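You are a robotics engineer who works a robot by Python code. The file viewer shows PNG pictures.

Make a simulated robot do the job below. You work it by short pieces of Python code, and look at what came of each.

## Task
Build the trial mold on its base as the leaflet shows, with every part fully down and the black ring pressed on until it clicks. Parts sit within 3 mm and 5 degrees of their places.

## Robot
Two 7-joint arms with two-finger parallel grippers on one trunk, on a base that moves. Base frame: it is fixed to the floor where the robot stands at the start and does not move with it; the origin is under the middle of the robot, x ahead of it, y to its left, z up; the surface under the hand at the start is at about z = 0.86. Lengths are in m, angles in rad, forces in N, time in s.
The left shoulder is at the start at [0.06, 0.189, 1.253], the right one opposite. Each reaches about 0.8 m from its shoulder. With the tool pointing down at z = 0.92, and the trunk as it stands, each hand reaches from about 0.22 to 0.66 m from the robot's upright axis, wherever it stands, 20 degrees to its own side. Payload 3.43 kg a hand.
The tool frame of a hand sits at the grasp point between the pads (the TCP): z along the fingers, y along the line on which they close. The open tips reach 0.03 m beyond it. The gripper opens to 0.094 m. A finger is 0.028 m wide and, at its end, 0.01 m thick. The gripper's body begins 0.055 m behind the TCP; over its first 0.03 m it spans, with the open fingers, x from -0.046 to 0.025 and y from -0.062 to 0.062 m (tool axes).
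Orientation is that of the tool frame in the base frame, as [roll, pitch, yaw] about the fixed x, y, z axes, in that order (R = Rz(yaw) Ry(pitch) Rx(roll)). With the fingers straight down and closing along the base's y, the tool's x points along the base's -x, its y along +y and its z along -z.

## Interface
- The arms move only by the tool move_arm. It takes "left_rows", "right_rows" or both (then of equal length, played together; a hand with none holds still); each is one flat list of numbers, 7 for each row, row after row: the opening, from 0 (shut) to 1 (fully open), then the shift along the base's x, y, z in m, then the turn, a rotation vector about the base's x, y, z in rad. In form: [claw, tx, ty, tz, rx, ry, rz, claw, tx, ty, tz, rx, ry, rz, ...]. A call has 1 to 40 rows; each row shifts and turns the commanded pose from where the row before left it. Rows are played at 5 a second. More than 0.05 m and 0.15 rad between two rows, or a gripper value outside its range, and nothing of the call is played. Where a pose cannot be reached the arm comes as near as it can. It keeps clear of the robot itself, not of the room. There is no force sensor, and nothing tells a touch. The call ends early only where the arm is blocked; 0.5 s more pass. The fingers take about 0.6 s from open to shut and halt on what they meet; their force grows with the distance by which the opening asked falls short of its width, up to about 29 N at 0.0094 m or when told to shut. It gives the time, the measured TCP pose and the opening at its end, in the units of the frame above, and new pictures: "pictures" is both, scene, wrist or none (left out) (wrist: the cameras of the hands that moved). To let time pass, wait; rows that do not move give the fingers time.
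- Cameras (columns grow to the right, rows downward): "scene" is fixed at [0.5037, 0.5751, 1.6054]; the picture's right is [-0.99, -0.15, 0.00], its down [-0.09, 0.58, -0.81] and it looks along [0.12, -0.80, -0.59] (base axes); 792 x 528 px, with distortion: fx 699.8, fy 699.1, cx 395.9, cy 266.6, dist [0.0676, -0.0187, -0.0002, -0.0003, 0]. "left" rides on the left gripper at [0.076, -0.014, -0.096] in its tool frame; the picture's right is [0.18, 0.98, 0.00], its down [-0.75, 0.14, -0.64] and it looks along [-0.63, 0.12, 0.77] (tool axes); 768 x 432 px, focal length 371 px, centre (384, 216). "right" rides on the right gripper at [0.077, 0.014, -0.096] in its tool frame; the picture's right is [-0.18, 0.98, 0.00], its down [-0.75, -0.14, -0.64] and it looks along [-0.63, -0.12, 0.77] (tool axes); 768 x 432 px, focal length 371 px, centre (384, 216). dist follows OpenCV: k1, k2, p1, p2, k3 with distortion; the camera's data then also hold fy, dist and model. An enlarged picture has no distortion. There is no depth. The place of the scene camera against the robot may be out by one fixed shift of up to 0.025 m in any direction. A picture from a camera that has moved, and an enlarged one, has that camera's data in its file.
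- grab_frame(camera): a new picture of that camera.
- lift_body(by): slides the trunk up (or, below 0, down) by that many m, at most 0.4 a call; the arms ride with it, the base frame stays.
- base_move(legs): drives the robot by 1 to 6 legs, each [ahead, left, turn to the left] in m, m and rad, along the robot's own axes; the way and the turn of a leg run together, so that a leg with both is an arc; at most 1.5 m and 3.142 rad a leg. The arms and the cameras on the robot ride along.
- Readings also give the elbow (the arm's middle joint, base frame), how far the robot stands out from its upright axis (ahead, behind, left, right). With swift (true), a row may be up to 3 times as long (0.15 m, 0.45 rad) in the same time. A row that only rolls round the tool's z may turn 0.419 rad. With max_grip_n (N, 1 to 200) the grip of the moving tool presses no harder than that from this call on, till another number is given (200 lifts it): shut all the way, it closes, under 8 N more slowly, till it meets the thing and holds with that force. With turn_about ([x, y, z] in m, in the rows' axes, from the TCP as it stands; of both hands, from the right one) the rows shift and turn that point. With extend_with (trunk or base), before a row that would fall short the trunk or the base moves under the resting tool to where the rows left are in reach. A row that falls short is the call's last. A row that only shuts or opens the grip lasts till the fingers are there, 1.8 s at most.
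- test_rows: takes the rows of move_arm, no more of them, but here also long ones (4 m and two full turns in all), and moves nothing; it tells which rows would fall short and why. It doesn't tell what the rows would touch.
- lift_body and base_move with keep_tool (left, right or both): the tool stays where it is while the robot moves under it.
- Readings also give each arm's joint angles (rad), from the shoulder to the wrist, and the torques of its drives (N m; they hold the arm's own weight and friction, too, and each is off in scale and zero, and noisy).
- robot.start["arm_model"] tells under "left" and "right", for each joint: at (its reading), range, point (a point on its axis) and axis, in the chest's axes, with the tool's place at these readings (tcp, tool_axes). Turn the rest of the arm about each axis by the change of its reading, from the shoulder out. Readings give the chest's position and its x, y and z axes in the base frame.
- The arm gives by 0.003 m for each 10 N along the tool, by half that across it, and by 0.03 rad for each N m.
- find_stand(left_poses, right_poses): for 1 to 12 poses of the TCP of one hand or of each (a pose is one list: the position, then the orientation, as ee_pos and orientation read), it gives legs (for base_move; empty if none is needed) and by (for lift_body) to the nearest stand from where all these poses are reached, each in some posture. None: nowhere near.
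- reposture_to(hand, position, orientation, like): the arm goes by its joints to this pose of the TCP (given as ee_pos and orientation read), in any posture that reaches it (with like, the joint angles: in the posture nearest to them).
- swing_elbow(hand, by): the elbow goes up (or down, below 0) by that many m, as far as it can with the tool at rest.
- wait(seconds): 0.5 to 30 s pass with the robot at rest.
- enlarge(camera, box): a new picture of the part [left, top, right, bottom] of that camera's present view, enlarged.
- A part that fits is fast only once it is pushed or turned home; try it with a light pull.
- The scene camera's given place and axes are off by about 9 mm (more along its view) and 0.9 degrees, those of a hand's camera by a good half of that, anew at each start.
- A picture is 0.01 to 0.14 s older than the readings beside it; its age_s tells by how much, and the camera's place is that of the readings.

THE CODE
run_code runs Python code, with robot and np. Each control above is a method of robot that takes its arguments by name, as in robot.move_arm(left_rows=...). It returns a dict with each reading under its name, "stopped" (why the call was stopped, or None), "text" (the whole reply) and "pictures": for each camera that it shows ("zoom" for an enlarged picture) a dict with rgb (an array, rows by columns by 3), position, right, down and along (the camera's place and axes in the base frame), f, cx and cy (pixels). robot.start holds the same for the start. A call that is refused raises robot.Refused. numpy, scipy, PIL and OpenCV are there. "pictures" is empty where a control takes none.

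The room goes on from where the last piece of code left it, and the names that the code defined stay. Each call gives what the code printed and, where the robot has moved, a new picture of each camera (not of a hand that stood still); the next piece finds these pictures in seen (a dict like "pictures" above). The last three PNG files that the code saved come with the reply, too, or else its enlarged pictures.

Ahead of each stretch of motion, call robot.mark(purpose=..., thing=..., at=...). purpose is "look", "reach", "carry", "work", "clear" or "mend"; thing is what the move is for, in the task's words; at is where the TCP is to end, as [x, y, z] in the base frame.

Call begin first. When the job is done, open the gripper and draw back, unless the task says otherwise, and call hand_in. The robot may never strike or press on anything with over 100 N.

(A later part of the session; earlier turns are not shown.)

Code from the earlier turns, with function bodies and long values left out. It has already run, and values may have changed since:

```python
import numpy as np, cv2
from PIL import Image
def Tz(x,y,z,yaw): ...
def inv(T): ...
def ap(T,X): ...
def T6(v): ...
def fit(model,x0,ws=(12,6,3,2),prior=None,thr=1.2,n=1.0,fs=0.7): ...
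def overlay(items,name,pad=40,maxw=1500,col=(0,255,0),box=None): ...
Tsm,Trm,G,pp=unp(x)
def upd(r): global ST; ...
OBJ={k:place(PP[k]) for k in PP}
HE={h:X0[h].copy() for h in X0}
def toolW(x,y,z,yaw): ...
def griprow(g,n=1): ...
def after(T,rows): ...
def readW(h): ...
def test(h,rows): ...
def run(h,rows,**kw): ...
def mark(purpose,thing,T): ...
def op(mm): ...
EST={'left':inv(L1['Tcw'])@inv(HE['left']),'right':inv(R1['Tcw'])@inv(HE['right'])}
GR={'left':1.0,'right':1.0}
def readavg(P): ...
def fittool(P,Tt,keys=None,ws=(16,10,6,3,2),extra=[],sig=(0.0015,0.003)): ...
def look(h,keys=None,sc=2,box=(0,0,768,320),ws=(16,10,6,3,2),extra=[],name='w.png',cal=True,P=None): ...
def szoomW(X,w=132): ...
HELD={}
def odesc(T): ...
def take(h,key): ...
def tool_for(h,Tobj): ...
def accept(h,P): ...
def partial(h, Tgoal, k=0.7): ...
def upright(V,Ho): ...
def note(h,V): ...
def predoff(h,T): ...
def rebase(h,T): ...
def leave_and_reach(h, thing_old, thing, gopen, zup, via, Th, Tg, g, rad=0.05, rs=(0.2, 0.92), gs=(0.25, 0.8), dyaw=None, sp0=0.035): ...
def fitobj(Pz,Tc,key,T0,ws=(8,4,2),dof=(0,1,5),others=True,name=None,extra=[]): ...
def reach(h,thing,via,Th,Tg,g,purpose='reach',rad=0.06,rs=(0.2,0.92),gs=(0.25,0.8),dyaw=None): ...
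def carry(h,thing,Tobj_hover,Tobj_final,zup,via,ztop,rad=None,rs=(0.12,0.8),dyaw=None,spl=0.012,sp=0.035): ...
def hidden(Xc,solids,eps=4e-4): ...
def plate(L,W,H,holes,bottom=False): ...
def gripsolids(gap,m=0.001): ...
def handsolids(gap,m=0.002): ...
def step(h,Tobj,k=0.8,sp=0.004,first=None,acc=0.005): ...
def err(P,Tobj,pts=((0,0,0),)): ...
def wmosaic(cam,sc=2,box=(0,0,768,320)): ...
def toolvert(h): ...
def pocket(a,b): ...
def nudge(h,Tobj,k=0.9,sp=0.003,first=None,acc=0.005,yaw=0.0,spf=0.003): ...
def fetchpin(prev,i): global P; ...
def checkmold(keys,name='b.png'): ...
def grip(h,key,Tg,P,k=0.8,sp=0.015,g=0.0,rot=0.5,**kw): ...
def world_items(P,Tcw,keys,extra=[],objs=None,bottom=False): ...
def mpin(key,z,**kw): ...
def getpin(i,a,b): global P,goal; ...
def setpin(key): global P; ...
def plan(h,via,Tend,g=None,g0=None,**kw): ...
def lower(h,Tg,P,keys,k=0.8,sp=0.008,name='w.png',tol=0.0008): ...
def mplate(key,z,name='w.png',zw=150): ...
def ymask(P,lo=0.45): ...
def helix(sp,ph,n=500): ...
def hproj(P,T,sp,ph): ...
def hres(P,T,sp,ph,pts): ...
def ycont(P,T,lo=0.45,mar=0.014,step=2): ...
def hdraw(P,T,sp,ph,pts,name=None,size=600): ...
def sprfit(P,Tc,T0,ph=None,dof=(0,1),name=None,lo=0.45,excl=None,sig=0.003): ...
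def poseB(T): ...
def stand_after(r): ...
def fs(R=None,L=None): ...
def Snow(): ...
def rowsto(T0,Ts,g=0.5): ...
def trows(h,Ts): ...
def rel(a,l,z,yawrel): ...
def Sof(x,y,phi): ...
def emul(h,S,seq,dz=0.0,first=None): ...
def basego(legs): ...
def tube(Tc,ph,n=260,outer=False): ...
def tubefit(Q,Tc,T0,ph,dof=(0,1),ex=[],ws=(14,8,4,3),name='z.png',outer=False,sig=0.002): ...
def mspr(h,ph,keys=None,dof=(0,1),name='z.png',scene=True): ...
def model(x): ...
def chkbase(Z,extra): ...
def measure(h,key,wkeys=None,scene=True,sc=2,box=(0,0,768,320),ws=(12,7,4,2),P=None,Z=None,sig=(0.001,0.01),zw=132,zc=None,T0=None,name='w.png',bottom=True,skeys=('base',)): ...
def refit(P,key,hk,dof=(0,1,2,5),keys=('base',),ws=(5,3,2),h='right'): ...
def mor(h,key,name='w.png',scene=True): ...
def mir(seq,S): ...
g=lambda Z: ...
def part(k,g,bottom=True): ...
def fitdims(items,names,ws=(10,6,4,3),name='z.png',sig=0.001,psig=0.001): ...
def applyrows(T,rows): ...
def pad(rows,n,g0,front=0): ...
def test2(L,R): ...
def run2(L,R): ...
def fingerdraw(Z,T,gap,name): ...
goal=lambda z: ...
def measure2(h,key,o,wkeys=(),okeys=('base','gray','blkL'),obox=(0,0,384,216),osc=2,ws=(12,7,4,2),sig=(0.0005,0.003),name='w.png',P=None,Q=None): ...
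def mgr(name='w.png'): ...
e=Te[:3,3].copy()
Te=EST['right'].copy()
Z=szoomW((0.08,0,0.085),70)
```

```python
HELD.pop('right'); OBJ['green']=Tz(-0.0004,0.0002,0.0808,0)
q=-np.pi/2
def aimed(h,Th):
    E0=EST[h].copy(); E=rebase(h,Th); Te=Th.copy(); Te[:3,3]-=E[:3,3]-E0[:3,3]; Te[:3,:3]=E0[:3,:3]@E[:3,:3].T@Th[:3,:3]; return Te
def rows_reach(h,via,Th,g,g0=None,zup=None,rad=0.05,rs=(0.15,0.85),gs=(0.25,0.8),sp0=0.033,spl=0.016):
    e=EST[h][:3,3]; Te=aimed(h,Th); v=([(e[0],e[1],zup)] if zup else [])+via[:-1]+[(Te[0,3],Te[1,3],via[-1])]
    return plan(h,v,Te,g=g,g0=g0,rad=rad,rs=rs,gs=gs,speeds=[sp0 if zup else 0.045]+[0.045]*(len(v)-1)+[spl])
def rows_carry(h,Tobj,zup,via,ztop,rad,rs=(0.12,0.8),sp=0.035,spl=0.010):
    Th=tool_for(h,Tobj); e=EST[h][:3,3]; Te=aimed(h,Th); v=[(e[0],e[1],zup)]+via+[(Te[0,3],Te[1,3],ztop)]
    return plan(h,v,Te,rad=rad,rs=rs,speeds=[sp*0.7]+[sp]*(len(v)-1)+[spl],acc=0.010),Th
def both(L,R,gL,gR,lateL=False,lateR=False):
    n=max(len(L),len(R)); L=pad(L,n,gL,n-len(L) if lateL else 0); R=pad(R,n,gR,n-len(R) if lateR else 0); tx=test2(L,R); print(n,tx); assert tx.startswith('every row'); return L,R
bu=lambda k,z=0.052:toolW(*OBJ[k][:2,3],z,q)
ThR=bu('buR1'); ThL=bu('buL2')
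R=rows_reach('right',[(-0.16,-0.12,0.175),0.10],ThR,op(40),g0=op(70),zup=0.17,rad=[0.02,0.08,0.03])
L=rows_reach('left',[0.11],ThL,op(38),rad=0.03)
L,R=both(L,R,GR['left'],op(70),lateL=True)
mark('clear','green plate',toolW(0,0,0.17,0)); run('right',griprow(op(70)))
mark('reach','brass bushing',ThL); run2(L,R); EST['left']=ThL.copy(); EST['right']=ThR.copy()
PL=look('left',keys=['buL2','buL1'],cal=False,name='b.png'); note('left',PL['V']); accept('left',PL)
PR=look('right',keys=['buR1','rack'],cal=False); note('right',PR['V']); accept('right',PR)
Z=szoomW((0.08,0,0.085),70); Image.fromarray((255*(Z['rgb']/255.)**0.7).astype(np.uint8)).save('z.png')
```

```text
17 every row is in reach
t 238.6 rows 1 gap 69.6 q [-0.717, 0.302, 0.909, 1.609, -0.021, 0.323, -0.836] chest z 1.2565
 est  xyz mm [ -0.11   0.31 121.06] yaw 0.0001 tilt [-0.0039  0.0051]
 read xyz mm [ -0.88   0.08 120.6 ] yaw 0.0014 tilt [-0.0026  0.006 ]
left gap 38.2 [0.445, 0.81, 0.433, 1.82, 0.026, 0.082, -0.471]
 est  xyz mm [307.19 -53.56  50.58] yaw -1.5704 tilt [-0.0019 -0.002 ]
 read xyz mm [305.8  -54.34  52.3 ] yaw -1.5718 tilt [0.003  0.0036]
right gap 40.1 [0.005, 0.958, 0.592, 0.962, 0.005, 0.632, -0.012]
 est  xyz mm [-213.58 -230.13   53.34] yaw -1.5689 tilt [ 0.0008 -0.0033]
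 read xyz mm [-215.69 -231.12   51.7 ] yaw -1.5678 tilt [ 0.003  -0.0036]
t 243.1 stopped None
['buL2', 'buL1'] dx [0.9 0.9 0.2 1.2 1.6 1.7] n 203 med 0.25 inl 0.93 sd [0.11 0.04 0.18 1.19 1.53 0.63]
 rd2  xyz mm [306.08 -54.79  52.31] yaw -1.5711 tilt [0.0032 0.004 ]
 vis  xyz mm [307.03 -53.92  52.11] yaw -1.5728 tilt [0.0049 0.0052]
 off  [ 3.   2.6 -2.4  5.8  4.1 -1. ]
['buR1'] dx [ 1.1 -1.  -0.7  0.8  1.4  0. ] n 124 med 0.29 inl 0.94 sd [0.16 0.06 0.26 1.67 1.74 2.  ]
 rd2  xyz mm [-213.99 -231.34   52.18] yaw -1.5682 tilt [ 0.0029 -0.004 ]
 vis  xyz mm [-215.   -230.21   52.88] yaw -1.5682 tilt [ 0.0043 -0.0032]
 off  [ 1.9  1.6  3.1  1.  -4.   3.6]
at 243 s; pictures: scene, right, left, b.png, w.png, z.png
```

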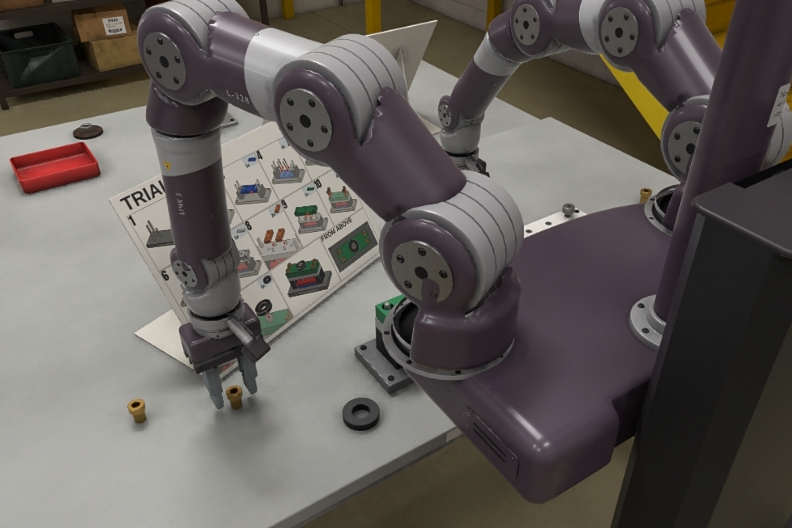

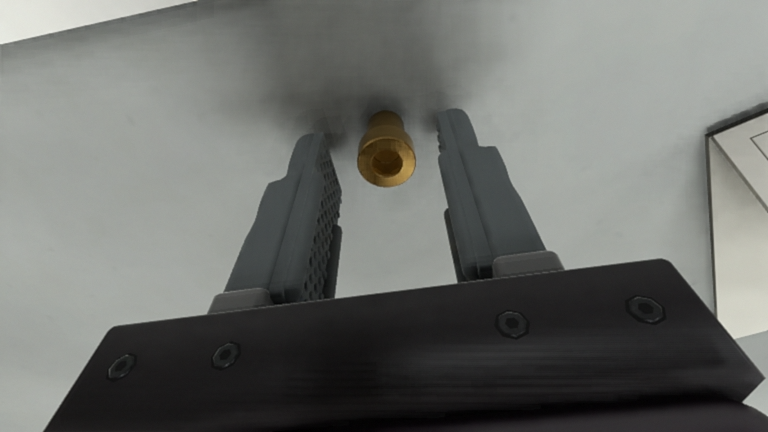

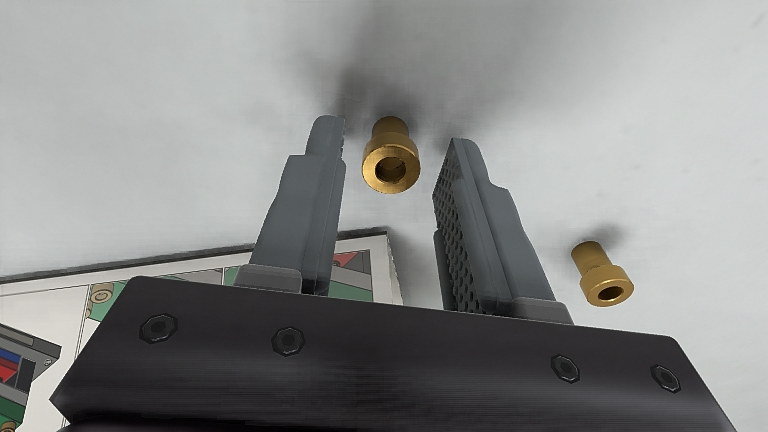

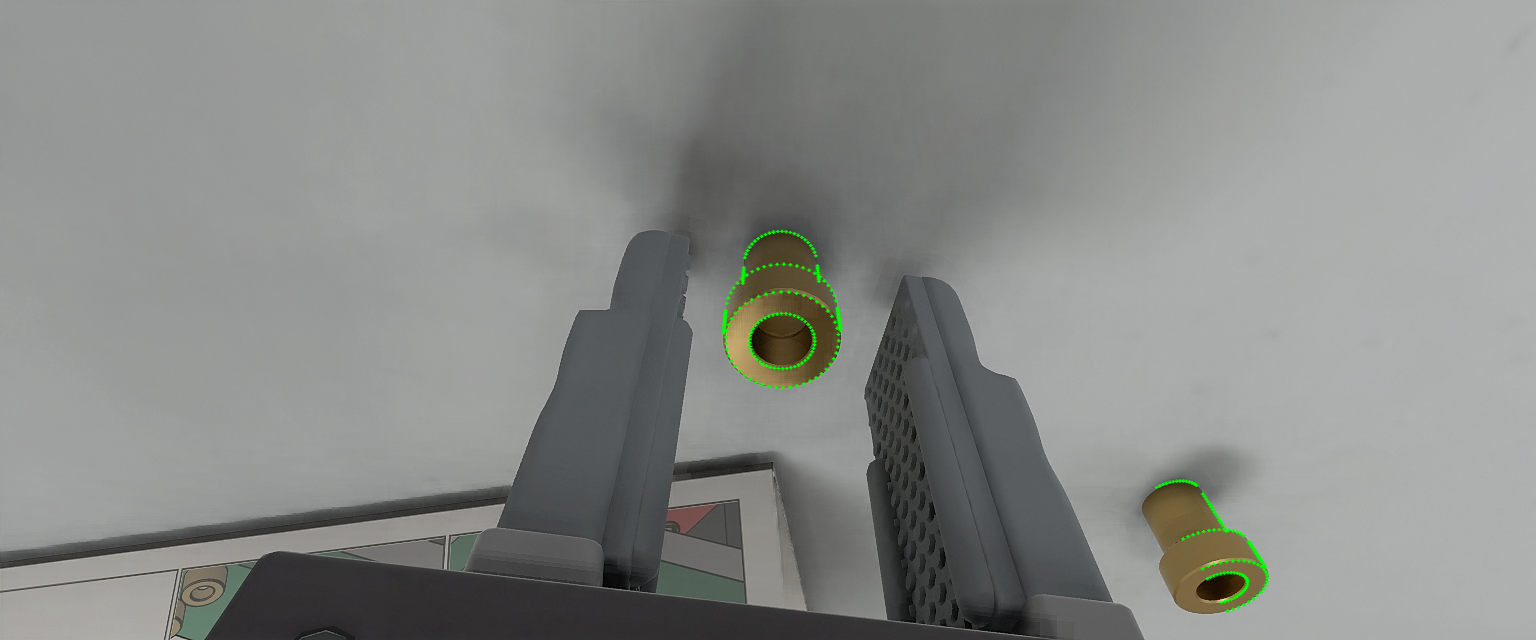

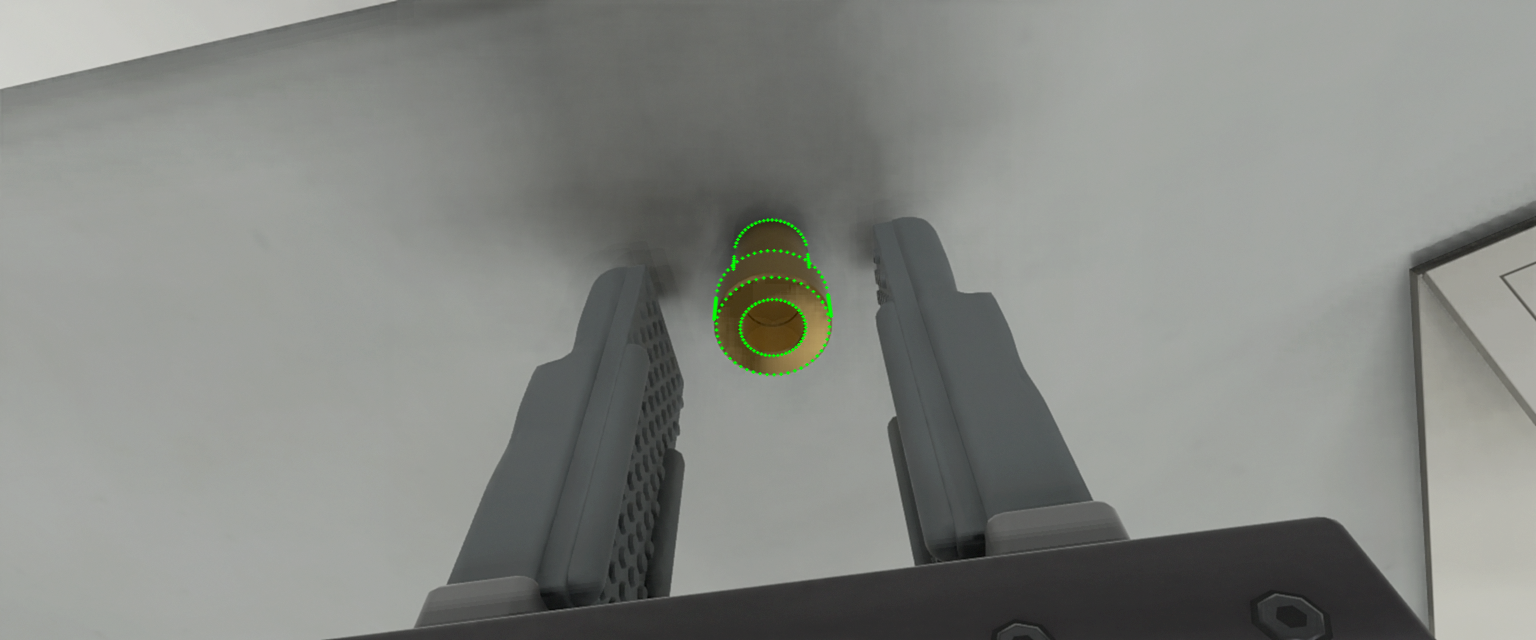

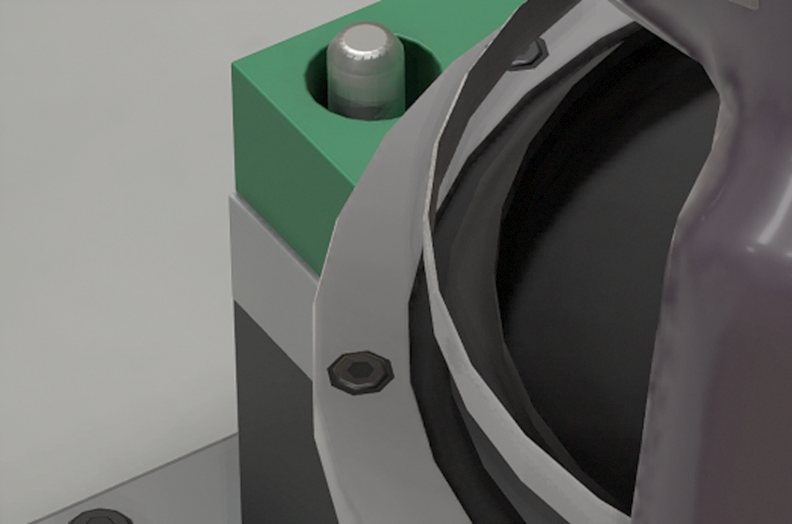

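```python
def sinkrows(h,z,xy=None,k=0.7):
    Te=EST[h].copy(); Te[2,3]=z
    if xy is not None: Te[:2,3]+=k*(np.array(xy)-Te[:2,3])
    return np.vstack([plan(h,[],Te,speeds=[0.006],acc=0.006),griprow(0)])
L=sinkrows('left',0.0507); R=sinkrows('right',0.0507); print(len(L),len(R))
run2(L,R); take('left','buL2'); take('right','buR1')
def inhand(h,name='z.png',sig=(0.0012,0.0003,0.0008,0.02),ws=(16,10,6,4)):
    key,H0=HELD[h]; Q=wmosaic(h,4,(288,100,480,208)); C=inv(HE[h]); pr,so=part(key,G); gs=gripsolids(Q['gap'],0.0003)
    def model(x):
        Ho=T6(np.r_[0,0,0,0,0,0])@H0@T6(np.r_[x[:3],x[3:5],0]); return [(Q,C@Ho,pr,[(C,s) for s in gs]+[(C@Ho,s) for s in so])]
    sg=np.r_[sig[0],sig[0],sig[2],sig[3],sig[3]]
    x,info=fit(model,np.zeros(5),ws=ws,prior=lambda x:x/sg); Ho=H0@T6(np.r_[x,0]); im=overlay(model(x),name,maxw=600)
    print(h,key,'dx',(x*1000).round(2),'n',info['n'],'med %.2f inl %.2f'%(info['med'],info['inl']),'sd',(info['sd']*1000).round(2),'| foot',(Ho[:3,3]*1000).round(2),'axis',Ho[:3,2].round(4)); return Ho,im
for h in ('left','right'): HELD[h][1][1,3]=0
a=inhand('left',None); b=inhand('right',None)
Hh=max(a[1].shape[0],b[1].shape[0]); Image.fromarray(np.hstack([np.pad(i[1],((0,Hh-i[1].shape[0]),(0,0),(0,0))) for i in (a,b)])).save('z.png')
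print((HELD['left'][1][:3,3]*1000).round(2),(HELD['right'][1][:3,3]*1000).round(2))
```

```text
2 2
left gap 20.5 [0.445, 0.81, 0.435, 1.822, -0.033, 0.072, -0.41]
 est  xyz mm [307.03 -53.92  50.7 ] yaw -1.5728 tilt [0.0049 0.0052]
 read xyz mm [307.45 -54.73  51.  ] yaw -1.5718 tilt [ 0.001  -0.0026]
right gap 19.5 [0.002, 0.965, 0.59, 0.956, 0.003, 0.63, -0.009]
 est  xyz mm [-215.   -230.21   50.7 ] yaw -1.5682 tilt [ 0.0043 -0.0032]
 read xyz mm [-214.71 -230.92   50.8 ] yaw -1.5678 tilt [ 0.003  -0.0016]
t 243.8 stopped None
left buL2 dx [ 0.1   0.12 -0.22 -1.95 -5.56] n 100 med 0.35 inl 0.92 sd [0.04 0.09 0.17 1.7  1.58] | foot [-0.05  0.1  50.92] axis [ 0.0068 -0.0108 -0.9999]
right buR1 dx [ 0.08  0.19  0.26 -5.16 -6.82] n 87 med 0.35 inl 0.92 sd [0.04 0.09 0.17 1.76 1.73] | foot [ 0.2   0.08 50.44] axis [ 0.0095 -0.0036 -0.9999]
[-0.17  0.   50.7 ] [ 0.01  0.   50.7 ]
at 244 s; pictures: scene, right, left, z.png
```

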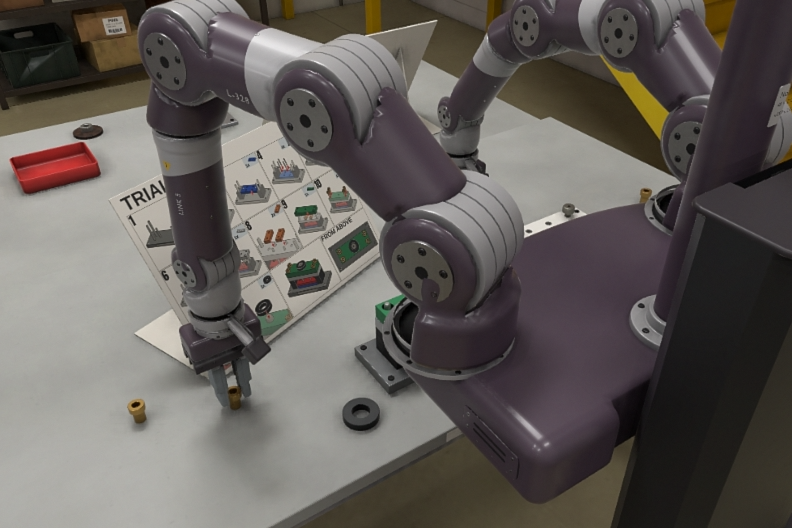

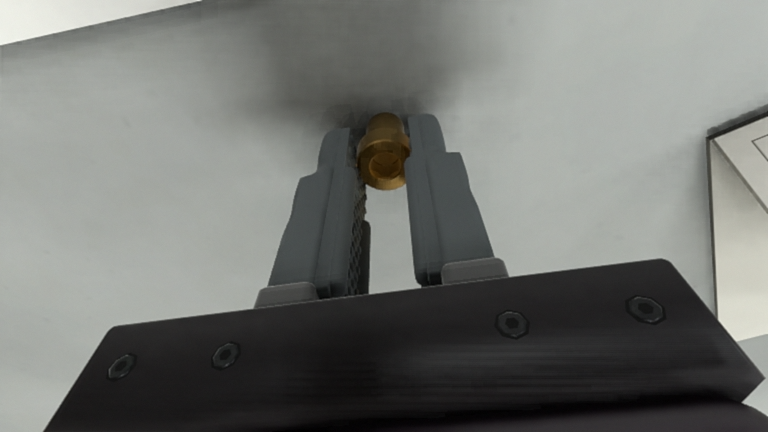

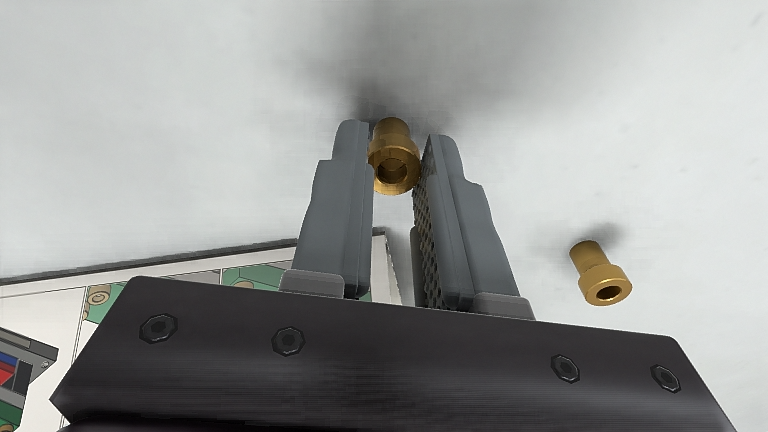

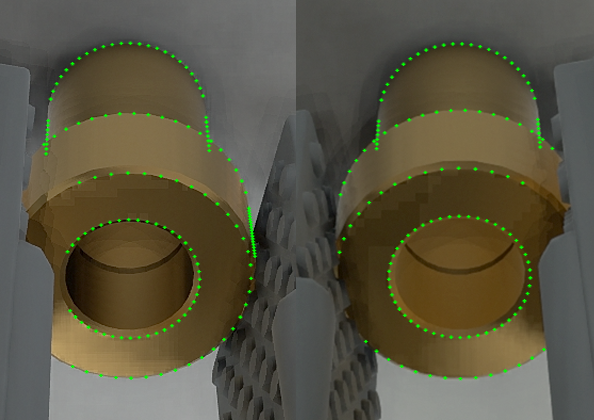

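```python
HELD['left']=('buL2',a[0]); HELD['right']=('buR1',b[0]); toolvert('left'); toolvert('right')
goal=lambda z:Tz(0.074,-0.016,z,q)
carry('left','brass bushing',goal(0.119),goal(0.0826),0.14,[(0.17,-0.025,0.186)],0.186,rad=[0.06,0.06,0.012],sp=0.035,spl=0.009)
def mbu(h,keys,name='w.png',refitgreen=False):
    key=HELD[h][0]; Ho,im=inhand(h,None,sig=(0.0005,0.0003,0.0004,0.01),ws=(12,8,5,4)); P=wmosaic(h,2,(0,0,768,320))
    ex=[(inv(HE[h])@Ho,s) for s in part(key,G)[1]]
    P=look(h,keys=keys,extra=ex,cal=False,P=P,name=name); P['Ho']=Ho
    if refitgreen:
        OBJ['green']=refit(P,'green',key,dof=(0,1,2,5),keys=[k for k in keys if k!='green'],h=h,ws=(8,5,3,2)); P=look(h,keys=keys,extra=ex,cal=False,P=P,name=name)
    Image.fromarray(im).save('z.png'); note(h,P['V']); accept(h,P); print(' part',odesc(P['V']@Ho)); return P
P=mbu('left',['base','gray','green'],refitgreen=True)
```

```text
every row is in reach
t 247.7 rows 14 gap 20.5 q [-0.337, 0.353, 0.429, 2.173, -0.021, 0.188, 0.358] chest z 1.2558
 est  xyz mm [ 75.27 -15.4  169.25] yaw -1.5727 tilt [0.0031 0.0025]
 read xyz mm [ 73.23 -15.5  168.6 ] yaw -1.5718 tilt [ 0.001  -0.0026]
left buL2 dx [ 0.03 -0.02  0.05  9.56 -4.84] n 100 med 0.46 inl 0.91 sd [0.08 0.04 0.16 1.53 1.76] | foot [-0.08  0.08 50.87] axis [ 0.0048 -0.0096 -0.9999]
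['base', 'gray', 'green'] dx [-0.1 -0.4 -0.3  1.5  0.5  2.1] n 264 med 0.49 inl 0.85 sd [0.1  0.09 0.14 1.04 1.26 0.48]
 rd2  xyz mm [ 74.15 -15.35 169.2 ] yaw -1.5709 tilt [-0.0001 -0.0028]
 vis  xyz mm [ 73.77 -15.41 169.53] yaw -1.5731 tilt [ 0.0004 -0.0013]
[ 0.79 -0.24  0.22  0.38 -2.82 -0.7  -0.    0.   -0.33  0.54 -0.25  1.07] med 0.33 [0.11 0.09 0.13 0.95 1.22 0.6  0.2  0.2  0.05 0.06 0.1  0.71]
green xyz mm [-0.73  0.74 80.55] yaw 0.0011 lean [0. 0.]
['base', 'gray', 'green'] dx [ 0.7 -0.7 -0.2  1.1 -1.7  1.1] n 275 med 0.34 inl 0.92 sd [0.08 0.08 0.12 0.89 1.08 0.43]
 rd2  xyz mm [ 74.15 -15.35 169.2 ] yaw -1.5709 tilt [-0.0001 -0.0028]
 vis  xyz mm [ 73.46 -14.62 169.41] yaw -1.5721 tilt [-0.0018 -0.0017]
 off  [ 1.2  3.3 -2.2  0.9 -0.1 -0.3]
 part xyz mm [ 73.63 -14.79 118.53] yaw -1.5721 lean [-0.0113  0.0067]
at 248 s; pictures: scene, left, w.png, z.png
```

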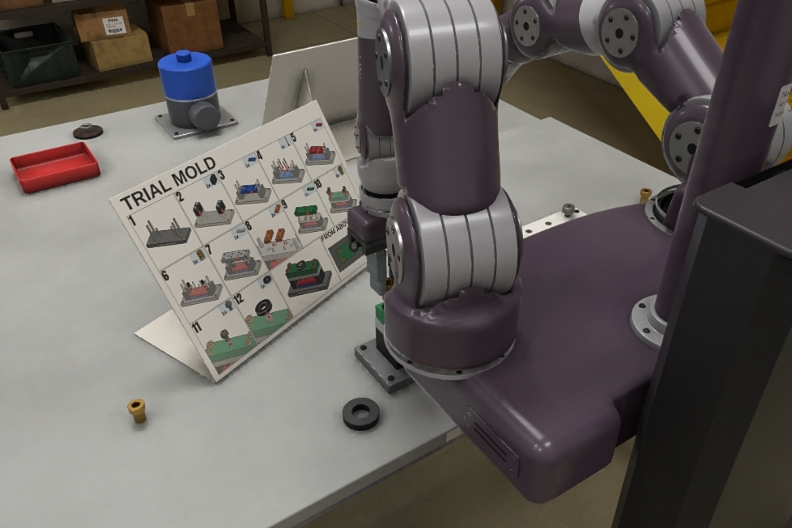

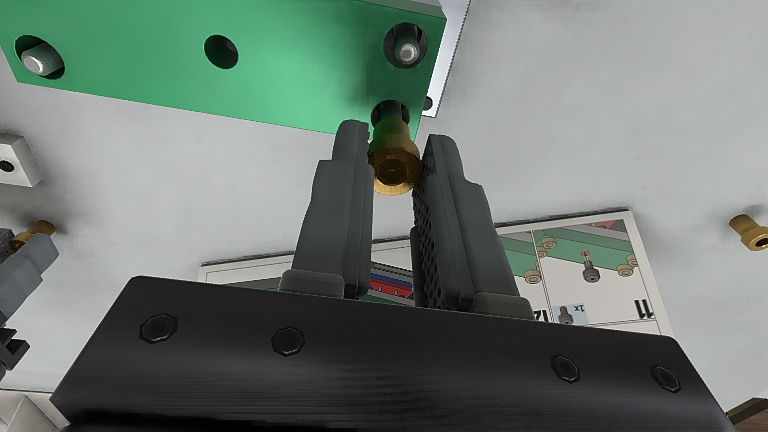

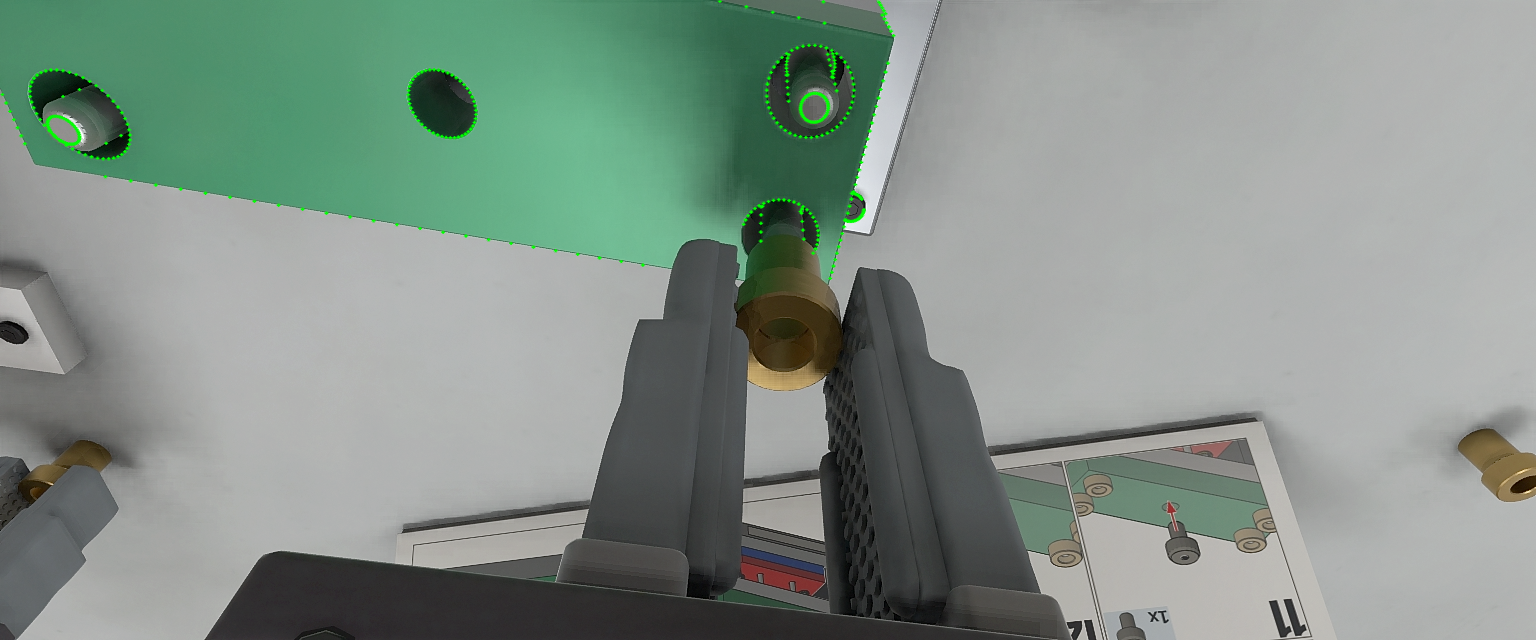

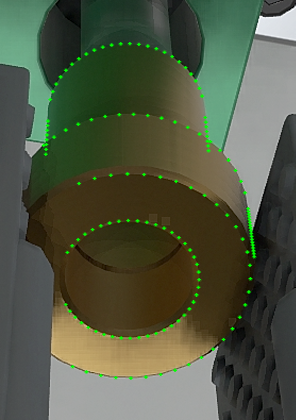

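```python
def bgoal(x,y):
    o=ap(OBJ['green'],[(x,y,0)])[0,:2]-[x,y]; return lambda z:Tz(x+0.35*o[0],y+0.35*o[1],z,q)
goal=bgoal(0.074,-0.016); BK=['base','gray','green']
nudge('left',goal(0.1058),k=0.85,first=0.004,sp=0.004,spf=0.004)
P=mbu('left',BK)
```

```text
t 248.8 rows 4 gap 20.5 q [-0.328, 0.394, 0.449, 2.147, -0.014, 0.154, 0.344] chest z 1.2558
 est  xyz mm [ 73.56 -15.4  156.67] yaw -1.5721 tilt [-0.0018 -0.0017]
 read xyz mm [ 73.36 -16.42 156.1 ] yaw -1.5718 tilt [ 0.003  -0.0026]
left buL2 dx [ 0.01 -0.01 -0.02  0.13 -0.17] n 99 med 0.45 inl 0.87 sd [0.08 0.04 0.16 1.69 1.78] | foot [-0.09  0.08 50.89] axis [ 0.005  -0.0097 -0.9999]
['base', 'gray', 'green'] dx [ 0.3  0.2  0.5  1.5 -1.3 -0.1] n 228 med 0.40 inl 0.90 sd [0.07 0.06 0.11 0.93 1.17 0.47]
 rd2  xyz mm [ 74.1  -16.57 156.19] yaw -1.5720 tilt [ 0.0023 -0.003 ]
 vis  xyz mm [ 74.26 -16.29 155.71] yaw -1.5719 tilt [ 0.001  -0.0016]
 off  [ 1.9  2.5 -3.2  3.8  0.  -0.2]
 part xyz mm [ 74.42 -16.33 104.82] yaw -1.5720 lean [-0.0113  0.004 ]
at 249 s; pictures: scene, left, w.png, z.png
```

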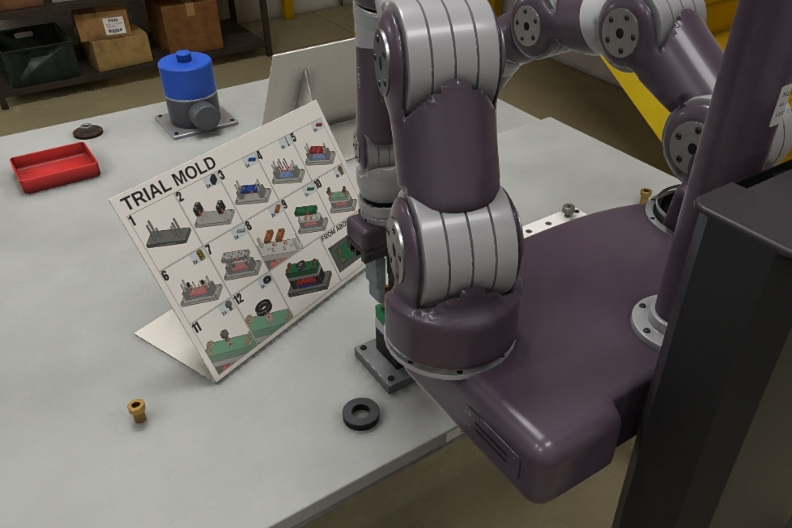

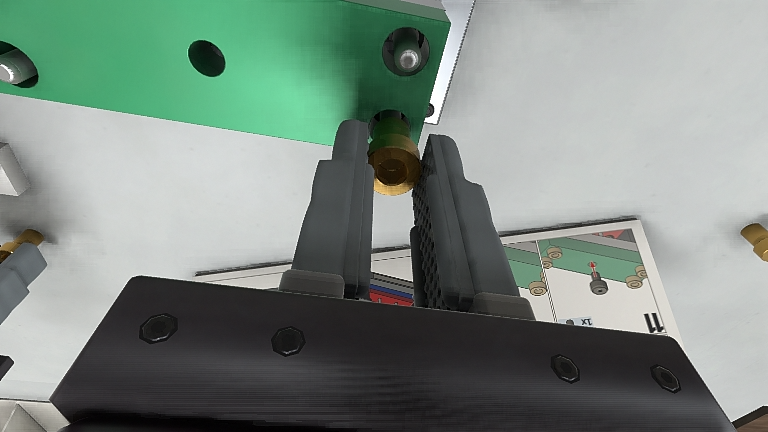

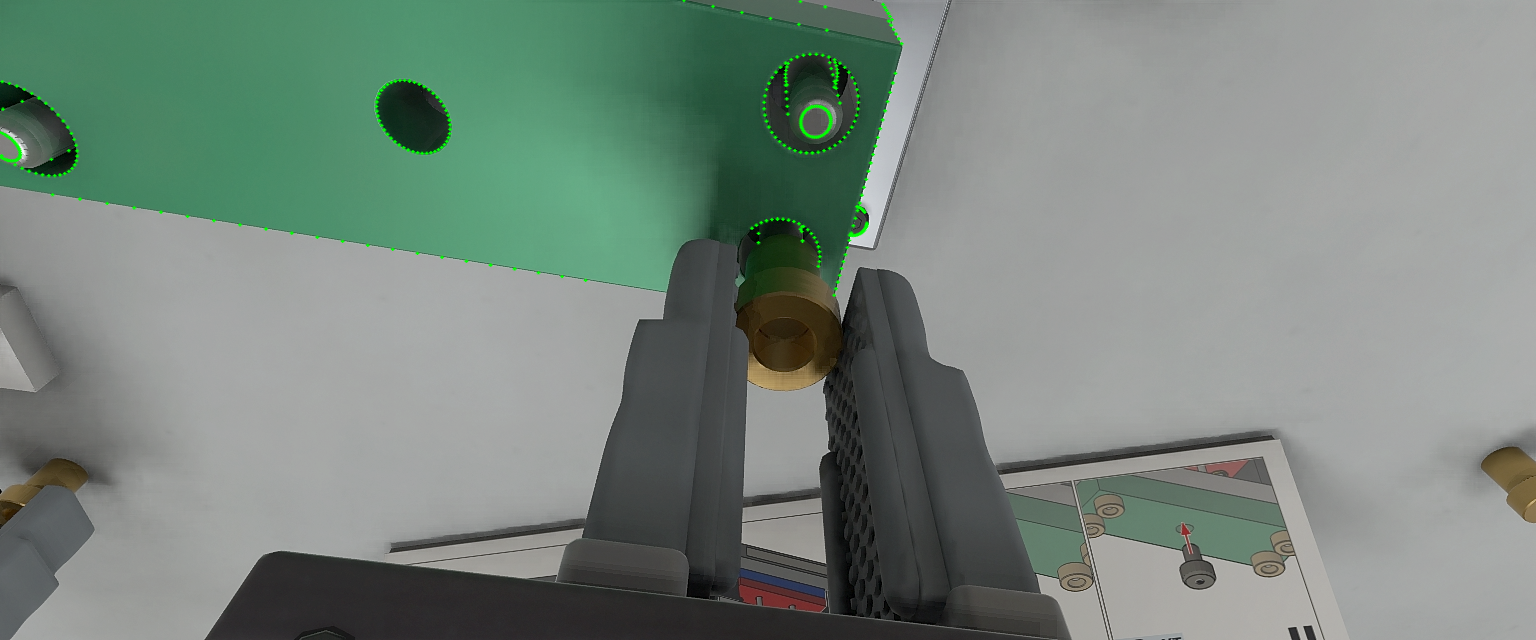

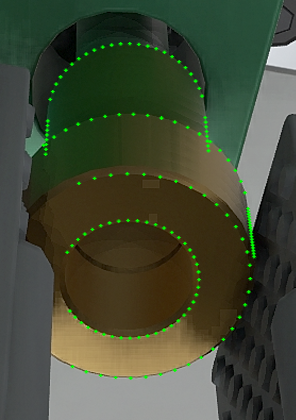

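```python
Te=EST['left'].copy(); e=Te[:3,3].copy(); Te[:3,3]+=[-0.00095,0.0009,-0.0075]
run('left',plan('left',[e+[-0.00095,0.0009,-0.0003]],Te,speeds=[0.0015,0.003],acc=0.003,rad=0.0004))
P=mbu('left',BK); print(ST['left_joint torques'])
```

```text
t 249.9 rows 4 gap 20.5 q [-0.339, 0.407, 0.463, 2.142, -0.045, 0.129, 0.384] chest z 1.2558
 est  xyz mm [ 73.31 -15.39 148.21] yaw -1.5719 tilt [ 0.001  -0.0016]
 read xyz mm [ 73.57 -15.27 150.1 ] yaw -1.5698 tilt [-0.001  -0.0046]
left buL2 dx [ 0.06  0.07 -0.01  1.67 -2.18] n 97 med 0.49 inl 0.79 sd [0.12 0.05 0.16 1.76 2.78] | foot [-0.15  0.14 50.9 ] axis [ 0.0072 -0.0114 -0.9999]
['base', 'gray', 'green'] dx [ 0.2 -1.   0.6  0.8 -0.7  0.7] n 197 med 0.40 inl 0.93 sd [0.07 0.06 0.11 0.93 1.27 0.51]
 rd2  xyz mm [ 74.35 -15.36 149.87] yaw -1.5701 tilt [-0.0005 -0.0052]
 vis  xyz mm [ 73.36 -15.14 149.3 ] yaw -1.5708 tilt [-0.0012 -0.0044]
 off  [ 2.   2.7 -2.1  1.5 -2.8  1. ]
 part xyz mm [ 73.73 -15.35  98.4 ] yaw -1.5708 lean [-0.0157  0.0084]
[-0.47, -7.74, -6.08, -2.27, 0.03, 0.11, 0.02]
at 250 s; pictures: scene, left, w.png, z.png
```

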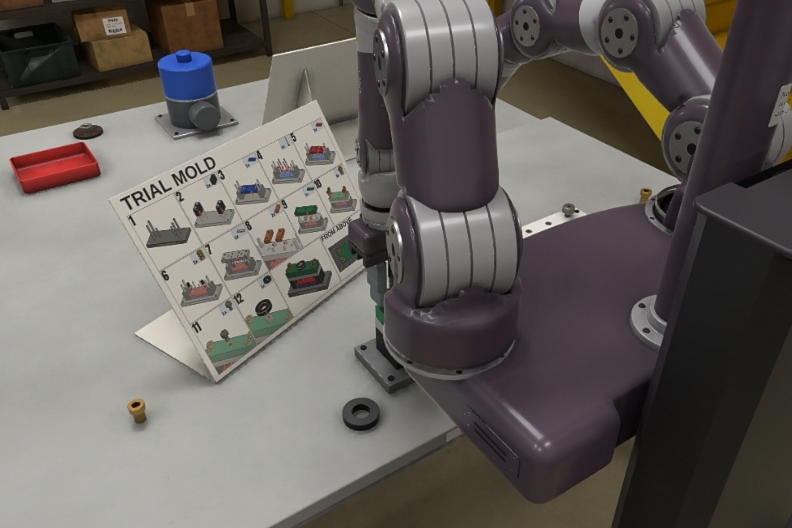

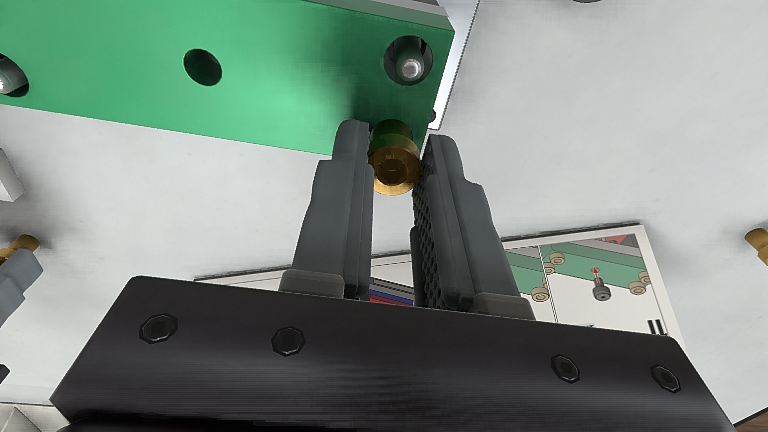

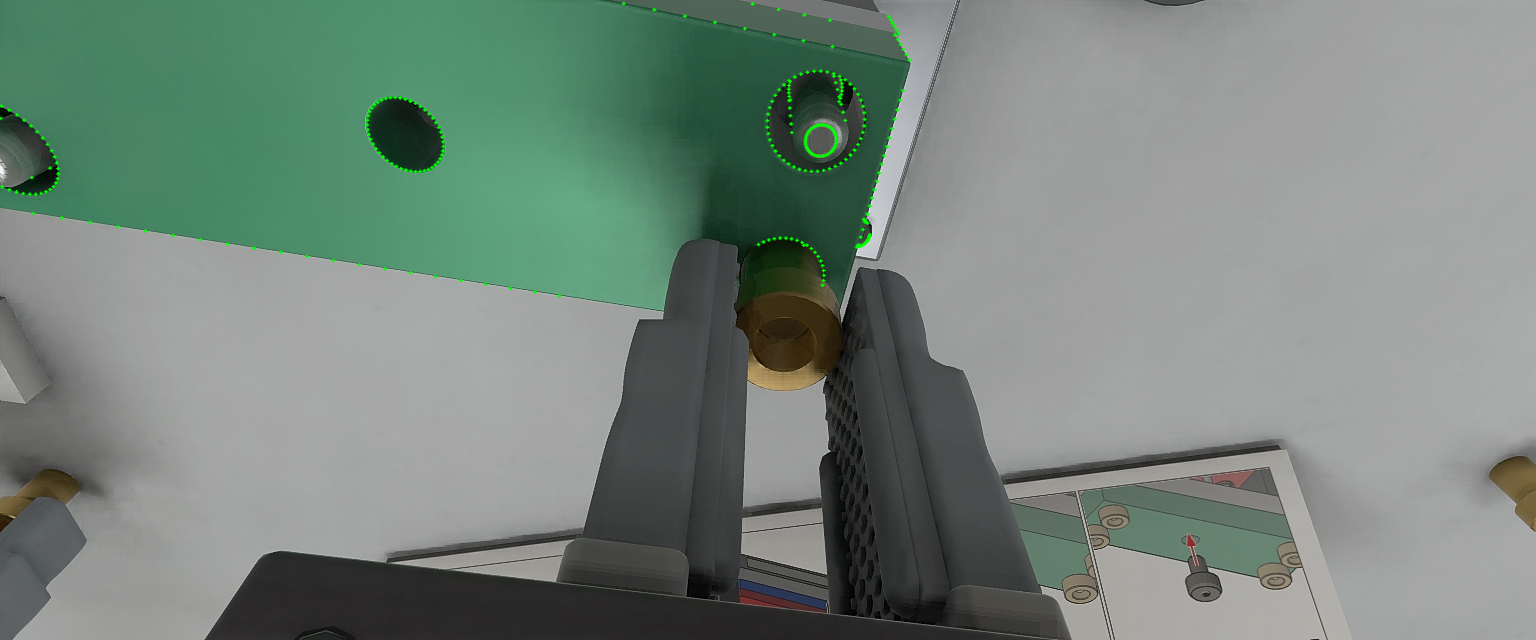

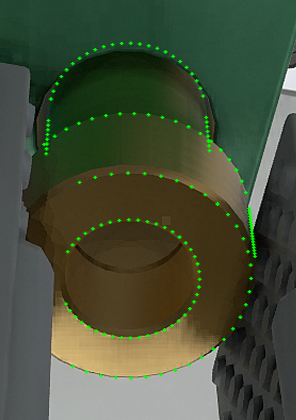

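```python
nudge('left',Tz(0.0739,-0.0158,0.0821,q),k=0.8,sp=0.005)
def mseat(h,keys=None,name='w.png'):
    key,Ho=HELD[h]; P=wmosaic(h,2,(0,0,768,320)); ex=[(inv(HE[h])@Ho,s) for s in part(key,G)[1]]
    P=look(h,keys=keys or BK,extra=ex,cal=False,P=P,name=name); P['Ho']=Ho; accept(h,P); print(' part',odesc(P['V']@Ho),ST[h+'_joint torques'])
    Q=wmosaic(h,4,(288,100,480,208)); C=inv(HE[h]); pr,so=part(key,G)
    overlay([(Q,C@Ho,pr,[(C,s) for s in gripsolids(Q['gap'],0.0003)]+[(C@Ho,s) for s in so]+[(P['Tcw']@OBJ['green'],('b',(-.088,-.029,0),(.088,.029,0.0215)))])],'z.png',box=(200,0,600,432),maxw=800); return P
P=mseat('left')
```

```text
t 251.0 rows 4 gap 20.5 q [-0.332, 0.452, 0.483, 2.114, -0.035, 0.091, 0.367] chest z 1.2559
 est  xyz mm [ 73.5 -15.5 133. ] yaw -1.5708 tilt [-0.0012 -0.0044]
 read xyz mm [ 73.26 -17.13 133.8 ] yaw -1.5708 tilt [-0.001  -0.0046]
['base', 'gray', 'green'] dx [ 1.   0.2 -0.3  1.2 -0.3 -1.8] n 157 med 0.45 inl 0.93 sd [0.07 0.06 0.12 1.44 1.59 0.8 ]
 rd2  xyz mm [ 73.77 -16.75 133.86] yaw -1.5719 tilt [-0.0006 -0.0037]
 vis  xyz mm [ 73.97 -15.74 134.2 ] yaw -1.5701 tilt [-0.0009 -0.0025]
 part xyz mm [ 74.24 -15.94  83.31] yaw -1.5702 lean [-0.0139  0.0081] [0.14, -7.3, -6.01, -1.86, 0.16, -0.25, -0.06]
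at 251 s; pictures: scene, left, w.png, z.png
```

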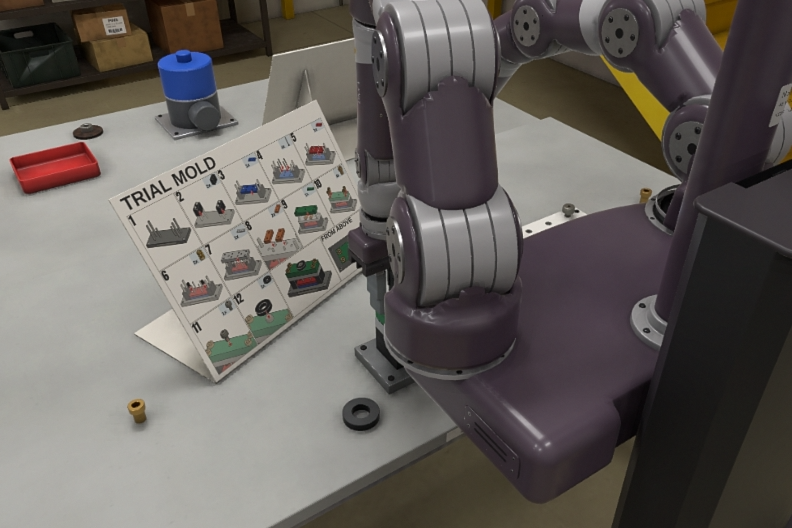

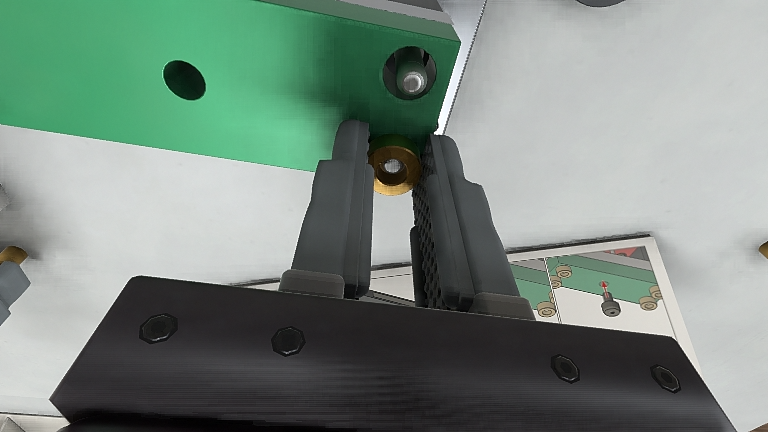

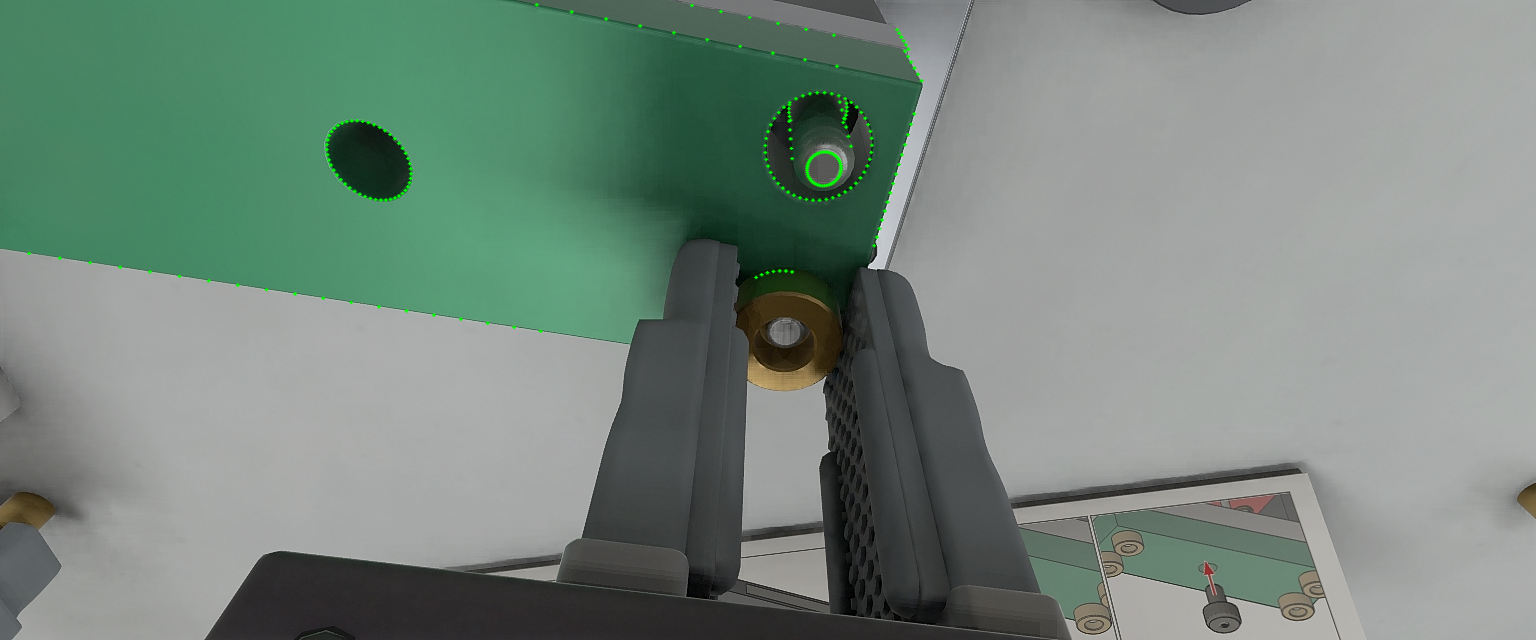

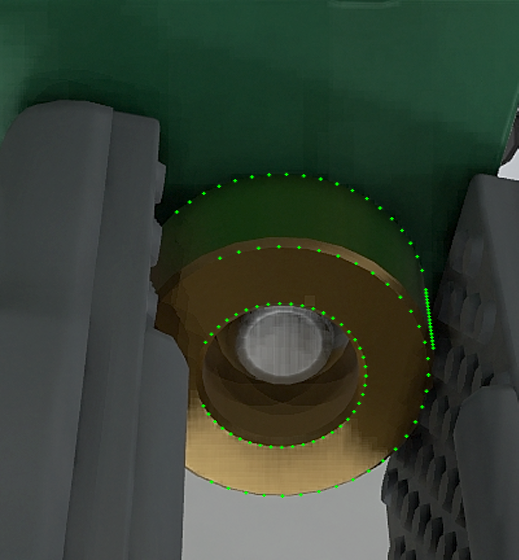

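```python
def seat_open(h,dz,g,thing):
    Te=EST[h].copy(); Te[2,3]-=dz
    if dz>0.0004: run(h,plan(h,[],Te,speeds=[0.003],acc=0.003))
    e=EST[h][:3,3]; mark('clear',thing,toolW(e[0],e[1],e[2]+0.05,0)); run(h,griprow(g))
seat_open('left',0.0013,op(32),'brass bushing'); HELD.pop('left'); OBJ['buL2']=Tz(0.0738,-0.0158,0.0823,0)
ThL=bu('buL1',0.0515)
L=rows_reach('left',[(0.32,-0.035,0.17),0.10],ThL,op(40),zup=0.18,rad=[0.025,0.08,0.035])
goal=bgoal(-0.074,-0.016)
R,ThR=rows_carry('right',goal(0.119),0.14,[(-0.12,-0.08,0.187)],0.187,[0.06,0.06,0.012])
L,R=both(L,R,op(32),0.0,lateR=True); g0=ST['right_finger_gap']
mark('carry','brass bushing',tool_for('right',goal(0.0823))); run2(L,R); EST['left']=ThL.copy(); EST['right']=ThR.copy(); assert abs(ST['right_finger_gap']-g0)<0.002
PL=look('left',keys=['buL1'],cal=False,name='b.png'); note('left',PL['V']); accept('left',PL)
P=mbu('right',BK,refitgreen=True)
```

```text
t 251.3 rows 1 gap 20.5 q [-0.333, 0.452, 0.483, 2.114, -0.038, 0.091, 0.374] chest z 1.2559
 est  xyz mm [ 73.97 -15.74 132.9 ] yaw -1.5701 tilt [-0.0009 -0.0025]
 read xyz mm [ 73.04 -17.07 133.8 ] yaw -1.5708 tilt [-0.001  -0.0026]
t 251.9 rows 1 gap 32.0 q [-0.332, 0.457, 0.483, 2.112, -0.017, 0.087, 0.351] chest z 1.2558
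 est  xyz mm [ 73.97 -15.74 132.9 ] yaw -1.5701 tilt [-0.0009 -0.0025]
 read xyz mm [ 72.83 -17.02 133.6 ] yaw -1.5708 tilt [-0.001  -0.0006]
14 every row is in reach
left gap 39.8 [0.641, 1.045, 0.216, 1.477, 0.009, 0.4, -0.648]
 est  xyz mm [ 427.08 -104.77   52.34] yaw -1.5692 tilt [-0.0011 -0.0016]
 read xyz mm [ 427.03 -105.26   50.5 ] yaw -1.5708 tilt [-0.002   0.0046]
right gap 19.5 [-0.49, 0.044, 0.96, 1.745, 0.005, 0.386, 0.483]
 est  xyz mm [-75.   -16.1  170.23] yaw -1.5679 tilt [-0.0031 -0.0053]
 read xyz mm [-72.29 -15.2  169.5 ] yaw -1.5698 tilt [-0.004  -0.0016]
t 255.7 stopped None
['buL1'] dx [ 0.7 -0.9  0.5  0.3  1.1 -0. ] n 124 med 0.24 inl 0.96 sd [0.15 0.06 0.25 1.61 1.71 2.  ]
 rd2  xyz mm [ 427.2  -105.69   51.04] yaw -1.5702 tilt [-0.0025  0.0027]
 vis  xyz mm [ 426.28 -105.02   50.57] yaw -1.5702 tilt [-0.0014  0.003 ]
 off  [ 1.6  2.2 -2.7  1.5  3.7  0.6]
right buR1 dx [ 0.02 -0.04 -0.08  3.33 -6.69] n 86 med 0.56 inl 0.83 sd [0.09 0.04 0.17 1.56 1.99] | foot [ 0.18  0.03 50.52] axis [ 0.0067 -0.0033 -1.    ]
['base', 'gray', 'green'] dx [ 1.1 -2.2 -0.2 -0.4  0.3 -1.9] n 188 med 0.38 inl 0.80 sd [0.1  0.09 0.12 1.14 1.28 0.71]
 rd2  xyz mm [-71.81 -15.84 169.62] yaw -1.5702 tilt [-0.0044 -0.0021]
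 vis  xyz mm [-73.98 -14.7  169.79] yaw -1.5684 tilt [-0.004  -0.0025]
[-0.04  1.45  0.21 -2.95 -0.81  0.84  0.   -0.    1.67 -0.19 -0.04 -2.01] med 0.24 [0.17 0.15 0.55 1.46 1.23 1.86 0.2  0.2  0.08 0.24 0.58 2.25]
green xyz mm [ 0.94  0.55 80.51] yaw -0.0009 lean [0. 0.]
['base', 'gray', 'green'] dx [ 1.1 -0.7 -0.  -2.5 -0.2 -0.7] n 205 med 0.28 inl 0.92 sd [0.08 0.08 0.12 0.99 0.9  0.64]
 rd2  xyz mm [-71.81 -15.84 169.62] yaw -1.5702 tilt [-0.0044 -0.0021]
 vis  xyz mm [-72.47 -14.75 169.63] yaw -1.5695 tilt [-0.0045 -0.0045]
 off  [ 4.4  2.9  2.5 -0.3 -3.2  2.1]
 part xyz mm [-72.21 -14.8  119.11] yaw -1.5696 lean [-0.0079  0.0112]
at 256 s; pictures: scene, right, left, b.png, w.png, z.png
```

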